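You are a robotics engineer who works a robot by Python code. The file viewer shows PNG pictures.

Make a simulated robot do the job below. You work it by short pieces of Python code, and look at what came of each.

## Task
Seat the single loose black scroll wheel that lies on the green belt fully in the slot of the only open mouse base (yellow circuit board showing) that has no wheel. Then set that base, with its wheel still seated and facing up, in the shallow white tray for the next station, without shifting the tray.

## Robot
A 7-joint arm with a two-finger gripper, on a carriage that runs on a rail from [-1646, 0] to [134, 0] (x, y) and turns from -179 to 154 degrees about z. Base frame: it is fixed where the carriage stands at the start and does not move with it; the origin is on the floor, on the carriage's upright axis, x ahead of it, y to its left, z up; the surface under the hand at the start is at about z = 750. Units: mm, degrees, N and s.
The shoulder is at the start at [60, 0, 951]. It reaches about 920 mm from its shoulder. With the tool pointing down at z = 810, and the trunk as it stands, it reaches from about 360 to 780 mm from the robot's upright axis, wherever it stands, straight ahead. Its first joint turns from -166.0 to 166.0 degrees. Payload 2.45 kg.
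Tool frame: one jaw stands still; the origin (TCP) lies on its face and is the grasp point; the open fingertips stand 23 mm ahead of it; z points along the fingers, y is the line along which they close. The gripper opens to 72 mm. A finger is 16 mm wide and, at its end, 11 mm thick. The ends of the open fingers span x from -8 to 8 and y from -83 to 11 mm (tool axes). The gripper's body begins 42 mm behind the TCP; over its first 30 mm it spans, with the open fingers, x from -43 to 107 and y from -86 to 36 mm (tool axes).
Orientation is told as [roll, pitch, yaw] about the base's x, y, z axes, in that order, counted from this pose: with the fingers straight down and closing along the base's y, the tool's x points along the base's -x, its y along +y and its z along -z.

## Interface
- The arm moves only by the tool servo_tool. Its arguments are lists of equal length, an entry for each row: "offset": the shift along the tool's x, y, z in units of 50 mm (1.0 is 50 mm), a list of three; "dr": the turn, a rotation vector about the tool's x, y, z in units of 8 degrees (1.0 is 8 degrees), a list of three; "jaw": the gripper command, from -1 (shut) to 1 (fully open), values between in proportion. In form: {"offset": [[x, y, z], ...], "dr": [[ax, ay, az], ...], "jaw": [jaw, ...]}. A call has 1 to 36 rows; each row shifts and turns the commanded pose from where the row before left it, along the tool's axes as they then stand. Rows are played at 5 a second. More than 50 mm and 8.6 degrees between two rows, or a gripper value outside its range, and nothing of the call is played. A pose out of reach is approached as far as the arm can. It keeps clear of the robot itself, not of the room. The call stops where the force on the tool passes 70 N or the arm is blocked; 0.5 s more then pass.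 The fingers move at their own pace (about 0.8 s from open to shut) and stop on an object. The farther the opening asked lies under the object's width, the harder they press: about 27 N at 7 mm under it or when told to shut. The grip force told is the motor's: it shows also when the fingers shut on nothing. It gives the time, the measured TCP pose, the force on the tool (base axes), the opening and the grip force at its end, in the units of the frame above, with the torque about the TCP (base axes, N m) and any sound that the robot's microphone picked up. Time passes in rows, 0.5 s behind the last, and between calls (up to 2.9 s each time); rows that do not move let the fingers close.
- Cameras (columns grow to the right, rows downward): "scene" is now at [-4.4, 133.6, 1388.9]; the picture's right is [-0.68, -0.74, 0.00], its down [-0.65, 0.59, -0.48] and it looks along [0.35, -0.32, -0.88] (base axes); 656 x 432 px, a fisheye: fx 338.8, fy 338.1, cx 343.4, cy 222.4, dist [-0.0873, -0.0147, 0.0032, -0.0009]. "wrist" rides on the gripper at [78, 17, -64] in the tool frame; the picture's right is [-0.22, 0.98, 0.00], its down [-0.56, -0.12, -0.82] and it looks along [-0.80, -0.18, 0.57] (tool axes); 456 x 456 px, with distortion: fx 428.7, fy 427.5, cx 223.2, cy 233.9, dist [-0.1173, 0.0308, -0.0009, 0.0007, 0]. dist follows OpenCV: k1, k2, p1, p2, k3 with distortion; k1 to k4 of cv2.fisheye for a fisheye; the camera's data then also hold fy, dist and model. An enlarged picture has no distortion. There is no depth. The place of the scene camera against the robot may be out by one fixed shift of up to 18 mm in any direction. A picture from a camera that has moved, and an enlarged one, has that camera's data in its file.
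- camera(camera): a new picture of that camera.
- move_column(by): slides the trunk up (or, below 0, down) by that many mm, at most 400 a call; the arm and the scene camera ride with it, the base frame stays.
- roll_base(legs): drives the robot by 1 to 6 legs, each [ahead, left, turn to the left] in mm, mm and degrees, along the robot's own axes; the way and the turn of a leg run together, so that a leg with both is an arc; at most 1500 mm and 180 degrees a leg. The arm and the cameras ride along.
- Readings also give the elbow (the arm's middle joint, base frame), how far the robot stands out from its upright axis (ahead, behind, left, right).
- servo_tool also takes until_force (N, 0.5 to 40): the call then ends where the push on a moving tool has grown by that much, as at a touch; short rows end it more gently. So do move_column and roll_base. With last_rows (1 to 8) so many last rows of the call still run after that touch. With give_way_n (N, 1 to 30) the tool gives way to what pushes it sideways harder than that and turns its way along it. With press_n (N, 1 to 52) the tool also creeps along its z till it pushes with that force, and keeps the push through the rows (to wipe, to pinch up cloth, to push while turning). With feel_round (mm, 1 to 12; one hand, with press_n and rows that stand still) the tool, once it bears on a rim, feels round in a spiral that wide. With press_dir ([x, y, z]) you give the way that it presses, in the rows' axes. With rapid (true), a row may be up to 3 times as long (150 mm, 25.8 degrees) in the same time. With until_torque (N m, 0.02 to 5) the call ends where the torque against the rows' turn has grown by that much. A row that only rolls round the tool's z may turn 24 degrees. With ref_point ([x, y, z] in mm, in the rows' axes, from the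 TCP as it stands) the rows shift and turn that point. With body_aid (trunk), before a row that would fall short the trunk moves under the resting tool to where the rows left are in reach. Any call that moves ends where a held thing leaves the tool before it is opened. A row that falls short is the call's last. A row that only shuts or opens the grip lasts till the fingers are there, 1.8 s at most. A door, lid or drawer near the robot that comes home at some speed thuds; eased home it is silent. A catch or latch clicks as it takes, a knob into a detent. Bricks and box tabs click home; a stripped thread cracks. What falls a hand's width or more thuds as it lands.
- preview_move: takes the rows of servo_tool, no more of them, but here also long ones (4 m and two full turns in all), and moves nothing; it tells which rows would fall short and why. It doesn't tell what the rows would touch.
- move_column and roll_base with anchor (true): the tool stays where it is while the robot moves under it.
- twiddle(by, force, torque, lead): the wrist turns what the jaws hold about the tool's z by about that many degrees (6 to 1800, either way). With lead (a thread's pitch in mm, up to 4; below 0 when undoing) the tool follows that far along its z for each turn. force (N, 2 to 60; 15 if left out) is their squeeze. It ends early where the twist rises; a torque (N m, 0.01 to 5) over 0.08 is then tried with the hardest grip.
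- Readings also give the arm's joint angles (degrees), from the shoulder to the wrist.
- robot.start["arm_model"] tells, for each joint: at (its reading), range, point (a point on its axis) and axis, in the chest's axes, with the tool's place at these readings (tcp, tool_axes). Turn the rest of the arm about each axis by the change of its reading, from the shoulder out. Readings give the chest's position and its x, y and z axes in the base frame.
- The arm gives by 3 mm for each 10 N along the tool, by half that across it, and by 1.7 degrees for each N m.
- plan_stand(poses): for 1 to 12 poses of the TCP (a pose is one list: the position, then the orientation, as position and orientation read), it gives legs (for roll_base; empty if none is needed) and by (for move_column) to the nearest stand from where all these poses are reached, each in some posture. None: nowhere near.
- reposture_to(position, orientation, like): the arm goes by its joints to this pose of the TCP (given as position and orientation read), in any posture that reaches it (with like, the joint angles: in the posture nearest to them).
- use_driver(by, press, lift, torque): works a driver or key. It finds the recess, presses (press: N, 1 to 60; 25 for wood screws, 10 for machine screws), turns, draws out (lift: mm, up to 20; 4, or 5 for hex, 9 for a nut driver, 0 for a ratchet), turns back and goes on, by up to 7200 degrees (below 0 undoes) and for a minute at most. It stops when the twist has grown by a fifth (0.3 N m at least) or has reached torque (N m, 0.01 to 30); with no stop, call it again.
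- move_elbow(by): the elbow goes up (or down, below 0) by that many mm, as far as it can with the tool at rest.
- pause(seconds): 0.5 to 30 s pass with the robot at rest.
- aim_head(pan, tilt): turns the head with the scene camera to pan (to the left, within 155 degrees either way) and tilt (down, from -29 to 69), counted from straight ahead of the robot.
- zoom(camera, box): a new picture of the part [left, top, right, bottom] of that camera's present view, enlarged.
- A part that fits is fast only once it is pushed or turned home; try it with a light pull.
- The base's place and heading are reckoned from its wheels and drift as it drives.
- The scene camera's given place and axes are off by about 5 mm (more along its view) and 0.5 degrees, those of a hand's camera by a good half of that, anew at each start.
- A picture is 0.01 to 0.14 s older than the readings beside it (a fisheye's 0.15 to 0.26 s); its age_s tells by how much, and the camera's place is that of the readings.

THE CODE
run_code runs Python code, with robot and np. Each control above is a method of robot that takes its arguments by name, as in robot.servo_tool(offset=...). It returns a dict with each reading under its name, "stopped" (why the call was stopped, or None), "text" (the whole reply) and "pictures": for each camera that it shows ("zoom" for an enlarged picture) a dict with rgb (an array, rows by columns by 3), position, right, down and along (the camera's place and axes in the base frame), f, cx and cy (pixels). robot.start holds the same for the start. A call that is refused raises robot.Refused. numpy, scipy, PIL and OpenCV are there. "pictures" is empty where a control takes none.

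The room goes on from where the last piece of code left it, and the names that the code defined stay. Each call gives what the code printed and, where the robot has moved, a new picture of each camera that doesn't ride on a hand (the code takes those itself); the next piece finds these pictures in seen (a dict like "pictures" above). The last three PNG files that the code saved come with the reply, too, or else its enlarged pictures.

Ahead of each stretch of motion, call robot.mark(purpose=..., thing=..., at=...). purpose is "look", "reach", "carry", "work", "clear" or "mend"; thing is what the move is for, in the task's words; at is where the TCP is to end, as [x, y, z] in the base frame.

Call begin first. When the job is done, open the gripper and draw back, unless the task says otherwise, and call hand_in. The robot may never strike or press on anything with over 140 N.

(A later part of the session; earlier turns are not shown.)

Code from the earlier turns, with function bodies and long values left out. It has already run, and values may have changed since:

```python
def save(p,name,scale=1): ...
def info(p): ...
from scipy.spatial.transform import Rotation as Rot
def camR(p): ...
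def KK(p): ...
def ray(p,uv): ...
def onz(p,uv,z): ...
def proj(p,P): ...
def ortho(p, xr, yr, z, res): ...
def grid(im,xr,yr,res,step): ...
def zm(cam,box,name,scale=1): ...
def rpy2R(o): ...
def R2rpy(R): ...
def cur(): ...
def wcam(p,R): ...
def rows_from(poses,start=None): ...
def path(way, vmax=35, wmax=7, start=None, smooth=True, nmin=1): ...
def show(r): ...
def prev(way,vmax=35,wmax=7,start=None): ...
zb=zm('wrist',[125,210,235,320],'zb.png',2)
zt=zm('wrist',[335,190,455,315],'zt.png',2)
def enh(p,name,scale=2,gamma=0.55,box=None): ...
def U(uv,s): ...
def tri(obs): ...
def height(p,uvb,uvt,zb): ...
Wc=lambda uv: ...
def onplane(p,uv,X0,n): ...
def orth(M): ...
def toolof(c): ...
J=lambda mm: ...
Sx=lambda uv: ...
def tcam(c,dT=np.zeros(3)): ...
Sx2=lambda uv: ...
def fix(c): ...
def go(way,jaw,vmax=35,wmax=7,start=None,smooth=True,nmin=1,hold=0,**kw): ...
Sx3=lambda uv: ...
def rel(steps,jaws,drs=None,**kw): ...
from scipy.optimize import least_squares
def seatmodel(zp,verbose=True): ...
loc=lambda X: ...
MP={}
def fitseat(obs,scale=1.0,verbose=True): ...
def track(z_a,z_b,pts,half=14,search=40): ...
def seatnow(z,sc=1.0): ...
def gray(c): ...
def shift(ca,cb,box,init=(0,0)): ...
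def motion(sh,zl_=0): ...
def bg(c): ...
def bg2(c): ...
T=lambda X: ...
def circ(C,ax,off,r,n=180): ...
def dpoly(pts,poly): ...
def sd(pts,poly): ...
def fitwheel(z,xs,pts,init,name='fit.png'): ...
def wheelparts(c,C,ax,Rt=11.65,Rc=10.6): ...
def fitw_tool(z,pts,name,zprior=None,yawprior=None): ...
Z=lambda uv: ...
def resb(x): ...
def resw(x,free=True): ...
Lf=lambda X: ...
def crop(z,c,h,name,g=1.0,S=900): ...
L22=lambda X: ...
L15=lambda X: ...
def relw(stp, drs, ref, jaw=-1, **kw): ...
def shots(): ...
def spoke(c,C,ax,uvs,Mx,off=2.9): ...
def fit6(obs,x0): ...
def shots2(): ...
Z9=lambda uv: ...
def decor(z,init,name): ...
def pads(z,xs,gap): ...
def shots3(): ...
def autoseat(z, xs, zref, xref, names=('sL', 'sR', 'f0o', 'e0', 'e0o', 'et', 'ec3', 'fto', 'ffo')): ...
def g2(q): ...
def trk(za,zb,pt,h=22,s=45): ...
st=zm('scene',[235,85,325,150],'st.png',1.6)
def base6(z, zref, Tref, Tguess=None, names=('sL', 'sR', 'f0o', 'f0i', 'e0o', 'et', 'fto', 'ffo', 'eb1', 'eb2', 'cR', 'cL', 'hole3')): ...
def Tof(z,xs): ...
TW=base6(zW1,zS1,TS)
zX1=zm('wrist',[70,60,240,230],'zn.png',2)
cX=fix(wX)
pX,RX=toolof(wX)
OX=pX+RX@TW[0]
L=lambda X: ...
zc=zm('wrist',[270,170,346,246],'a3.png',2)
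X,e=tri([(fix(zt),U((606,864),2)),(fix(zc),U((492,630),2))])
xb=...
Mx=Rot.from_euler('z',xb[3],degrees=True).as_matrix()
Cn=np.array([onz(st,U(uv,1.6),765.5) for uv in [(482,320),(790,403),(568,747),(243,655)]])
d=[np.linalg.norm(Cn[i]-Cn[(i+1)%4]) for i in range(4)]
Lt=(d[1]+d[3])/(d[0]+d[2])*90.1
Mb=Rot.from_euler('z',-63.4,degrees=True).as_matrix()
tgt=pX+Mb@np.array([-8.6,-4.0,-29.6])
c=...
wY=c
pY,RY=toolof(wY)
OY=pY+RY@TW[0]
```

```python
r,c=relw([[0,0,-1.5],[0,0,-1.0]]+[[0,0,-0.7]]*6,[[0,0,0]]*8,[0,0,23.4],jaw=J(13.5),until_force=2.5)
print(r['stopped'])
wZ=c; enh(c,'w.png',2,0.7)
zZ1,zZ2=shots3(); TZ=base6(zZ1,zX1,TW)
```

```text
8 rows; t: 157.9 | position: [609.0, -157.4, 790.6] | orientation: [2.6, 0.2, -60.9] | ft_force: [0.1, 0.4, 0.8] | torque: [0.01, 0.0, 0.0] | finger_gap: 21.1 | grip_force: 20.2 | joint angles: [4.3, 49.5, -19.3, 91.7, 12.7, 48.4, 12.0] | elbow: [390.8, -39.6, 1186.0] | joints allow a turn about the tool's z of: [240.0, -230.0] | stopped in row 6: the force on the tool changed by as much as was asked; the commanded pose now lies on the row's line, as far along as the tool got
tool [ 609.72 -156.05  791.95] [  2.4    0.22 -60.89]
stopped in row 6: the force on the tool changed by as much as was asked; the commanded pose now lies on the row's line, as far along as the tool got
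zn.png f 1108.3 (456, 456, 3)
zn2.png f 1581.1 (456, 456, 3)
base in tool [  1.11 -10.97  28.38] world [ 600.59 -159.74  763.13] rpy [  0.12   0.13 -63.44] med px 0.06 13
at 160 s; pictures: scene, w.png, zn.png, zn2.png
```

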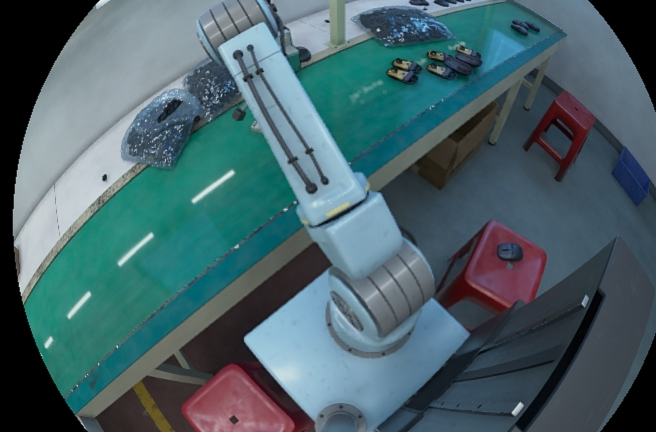

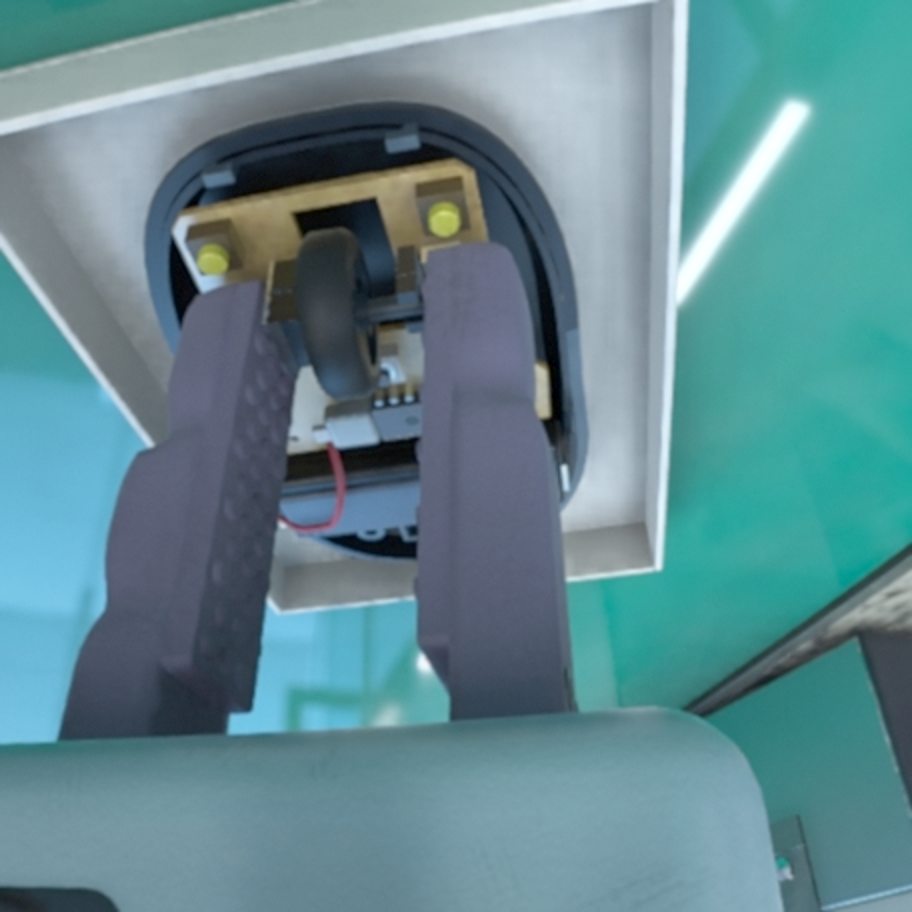

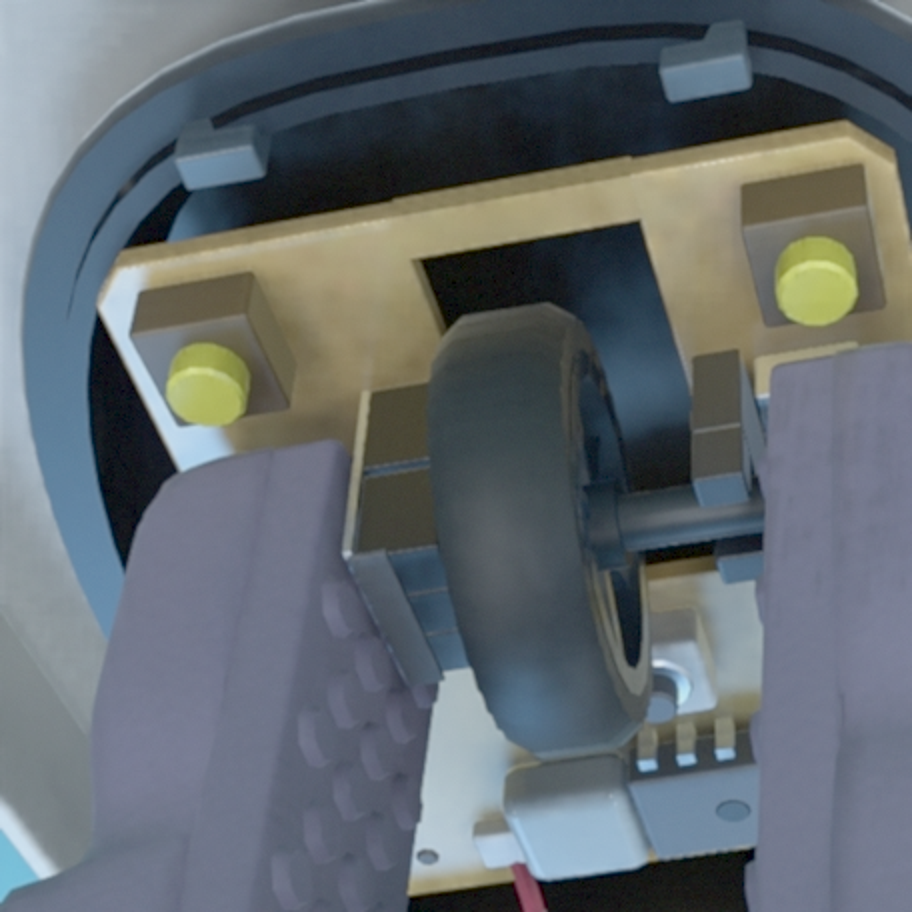

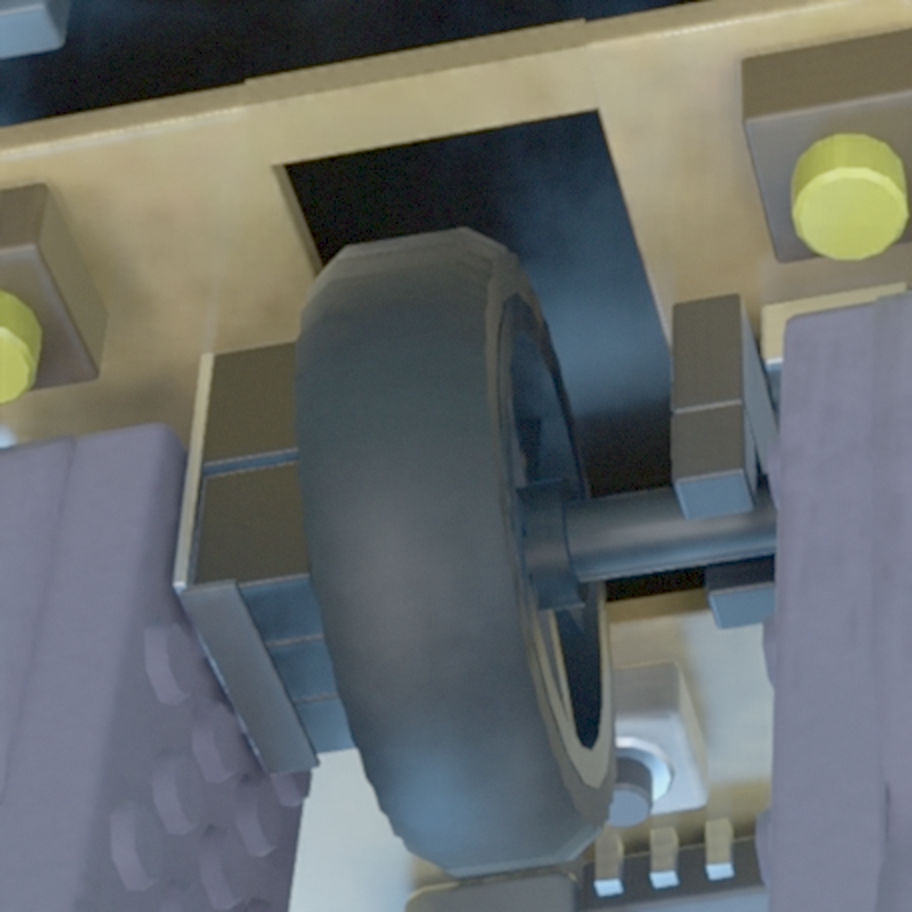

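```python
pZ,RZ=toolof(wZ)
robot.mark(purpose="clear",thing="mouse base in the tray",at=(pZ+Mb@np.array([-45,3,120])).round(1).tolist())
r,c=relw([[0,0,0],[0,2.5,0.3],[0,0.5,4],[0,0,10],[-2,0,13],[-3,0,9]],[[0,0,0]]*6,[0,0,23.4],jaw=[J(30)]*3+[J(34),J(44),J(54)])
wA=c; enh(c,'w.png',2,0.7)
uv=proj(fix(c),pZ+RZ@TZ[0]+[0,0,5])[0]; print(uv)
zA3=zm('wrist',[uv[0]-65,max(0,uv[1]-65),uv[0]+65,max(0,uv[1]-65)+130],'zn.png',2); enh(zA3,'zn.png',2,0.5)
```

```text
6 rows; t: 163.2 | position: [608.0, -151.4, 826.7] | orientation: [2.6, 0.1, -61.0] | ft_force: [-1.0, -0.4, -0.9] | torque: [0.02, 0.01, 0.0] | finger_gap: 53.6 | grip_force: 0.0 | joint angles: [2.9, 46.1, -20.6, 91.6, 10.1, 52.6, 12.6] | elbow: [377.5, -29.9, 1206.3] | joints allow a turn about the tool's z of: [250.0, -230.0]
tool [ 609.65 -149.61  826.27] [  2.53   0.24 -61.02]
[176.28  93.26]
zn.png f 1423.7 (456, 456, 3)
at 163 s; pictures: scene, w.png, zn.png
```

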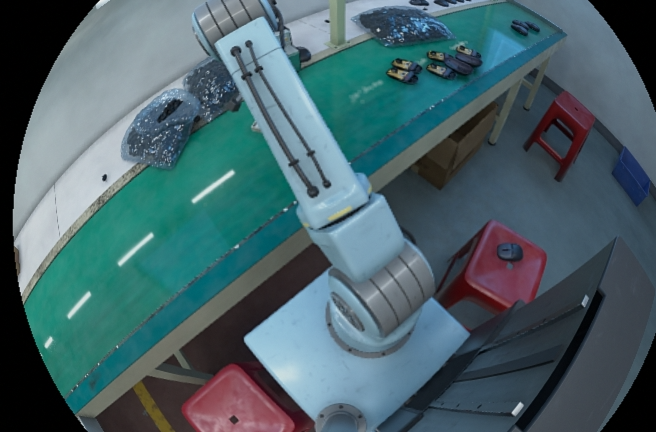

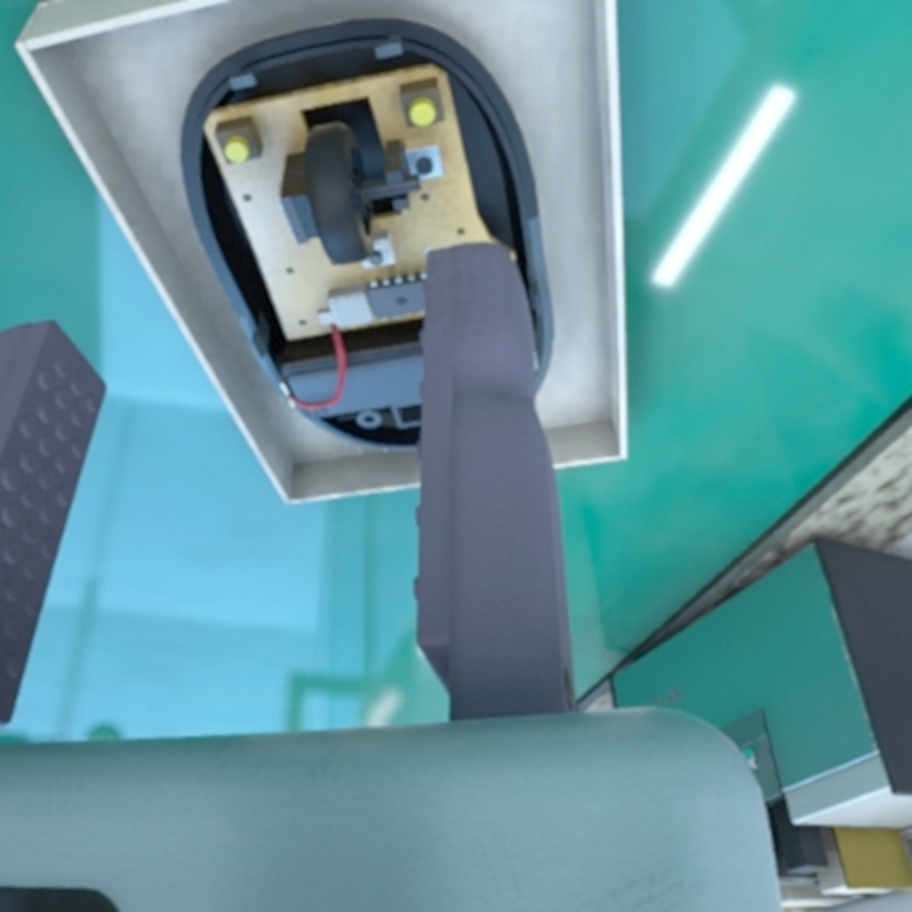

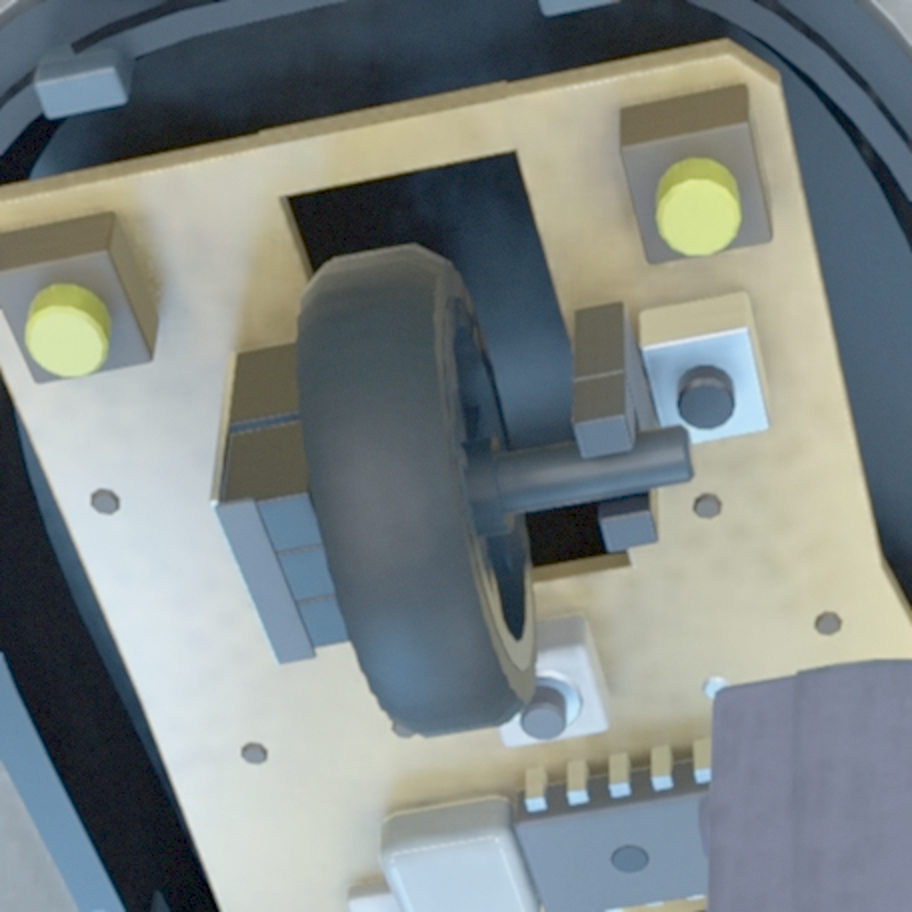

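```python
def fitseat2(z,d,x0):
    cc=fix(z)
    s=least_squares(lambda x:np.concatenate([proj(cc,x[:3]+Rot.from_euler('z',x[3],degrees=True).as_matrix()@MP[n]*1.009)[0]-U(uv,2) for n,uv in d.items()]),x0)
    print(s.x,np.sqrt(np.mean(s.fun**2))); return s.x
xF=fitseat2(zA3,{'sL':(279,197),'sR':(516,151),'holeL':(105,501),'holeR':(707,505),'holeR2':(828,622),'hole3':(254,753),'f0o':(623,302),'f0i':(575,310),'e0o':(230,353),'et':(213,501),'fto':(628,415),'fti':(573,424),'eb1':(277,553),'eb2':(296,602)},[600,-160,763,-63])
pF={'tyre':[(303,295),(297,350),(300,420),(312,510),(333,590),(357,660),(380,705),(400,728),(425,737),(470,731),(505,724),(532,697),(537,640),(412,243),(370,250),(333,258),(448,261),(484,340),(503,410)],
    'axle':[(520,451),(560,445),(660,430),(530,512),(600,500),(670,487)]}
w=fitwheel(zA3,xF,pF,[0.3,-2,7.4,0.1,1],name='fitF.png')
pA,RA=toolof(wA)
r,c=go([(pZ+Mb@np.array([-45,3,120]),RA)],[J(60),1.0],vmax=28)
enh(c,'w.png',2,0.7)
sF=zm('scene',[235,85,325,150],'st.png',1.6)
print('tray corners now',[onz(fix(wA),U(uv,2),765.5).round(1) for uv in [(627,459),(286,503),(15,43)]])
```

```text
[ 600.69 -160.17  761.17  -63.23] 0.5017173514011786
wheel in base [ 0.26 -2.17  7.75  2.   -0.76] rms 0.73 stub tip [-0.01 -9.76  7.85] axle tip [ 0.74 11.55  7.57] at fork [0.61 7.79 7.62]
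wheel in tool [ -5.31 -17.65  56.6 ] [-0.07  1.    0.06]
6 rows; t: 164.8 | position: [592.9, -116.4, 913.2] | orientation: [2.4, 0.6, -60.9] | ft_force: [-0.5, 0.5, -0.2] | torque: [0.02, -0.01, 0.02] | finger_gap: 69.7 | grip_force: 0.0 | joint angles: [-2.5, 36.3, -23.5, 93.6, 3.4, 61.8, 15.4] | elbow: [330.3, -3.9, 1259.9] | joints allow a turn about the tool's z of: [250.0, -230.0]
tool [ 592.94 -116.48  912.49] [  2.33   0.57 -60.98] err [ 0.69 -2.    0.54] [-0.19  0.32  0.04]
st.png f 2131.0 (656, 656, 3)
tray corners now [array([ 683.7, -224.1,  765.5]), array([ 603.3, -262.6,  765.5]), array([ 545.9, -147.5,  765.5])]
at 165 s; pictures: scene, fitF.png, w.png, st.png
```

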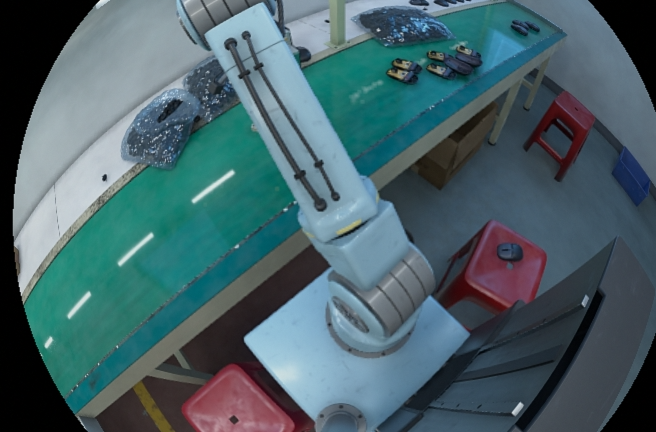

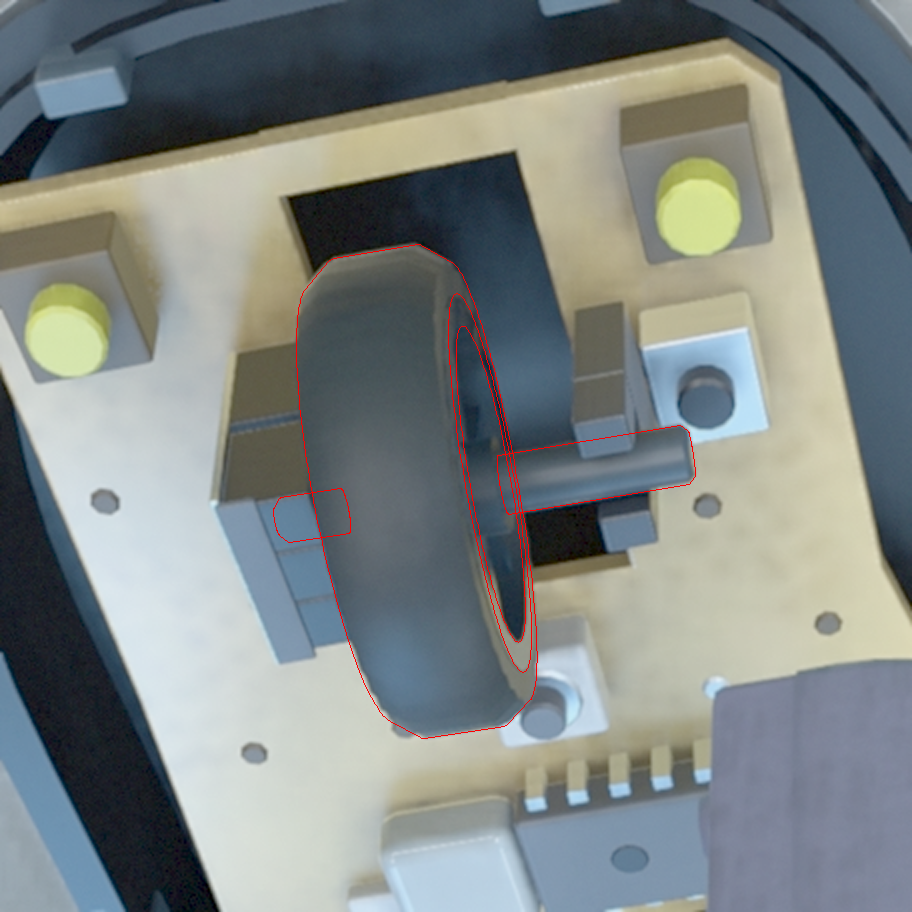

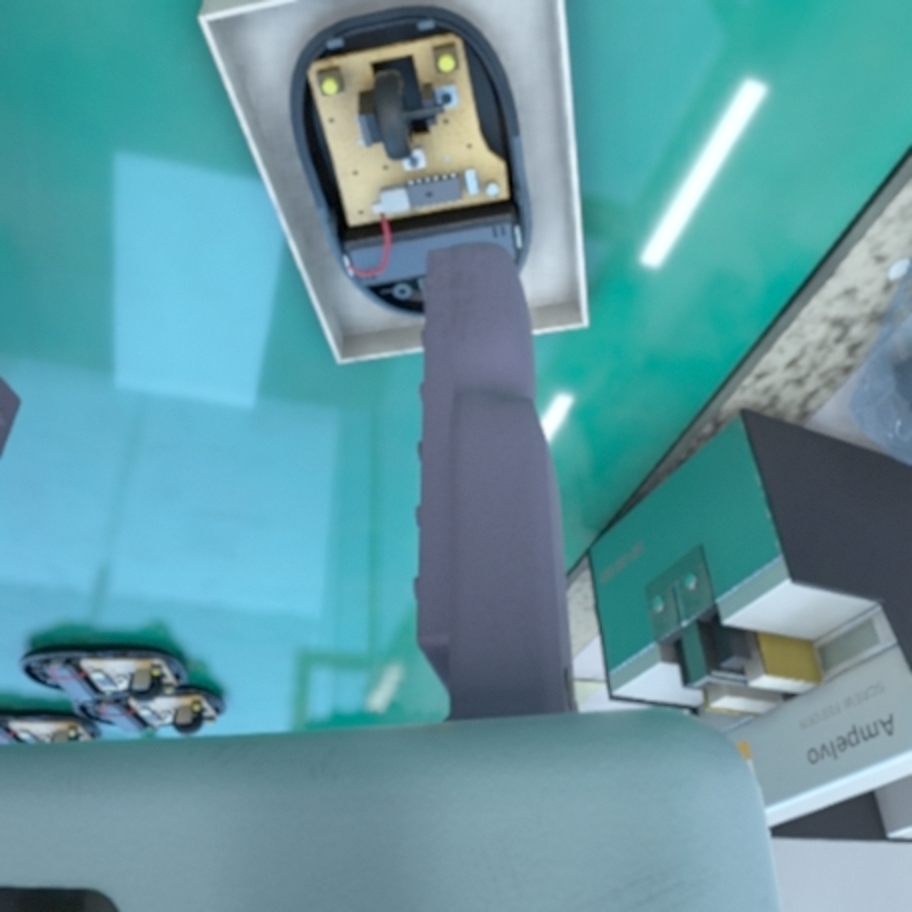

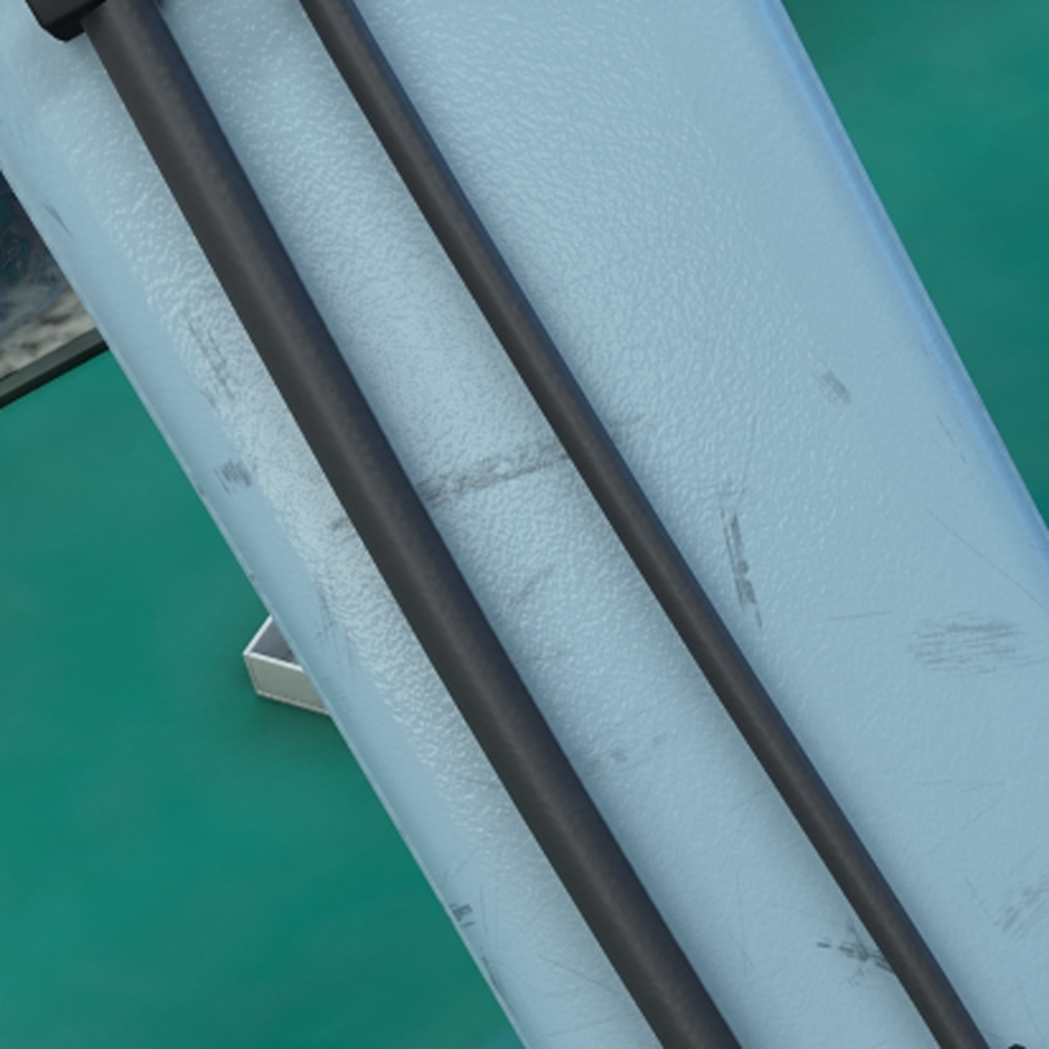

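Request:
hand_in()

```text
Handed in.
```

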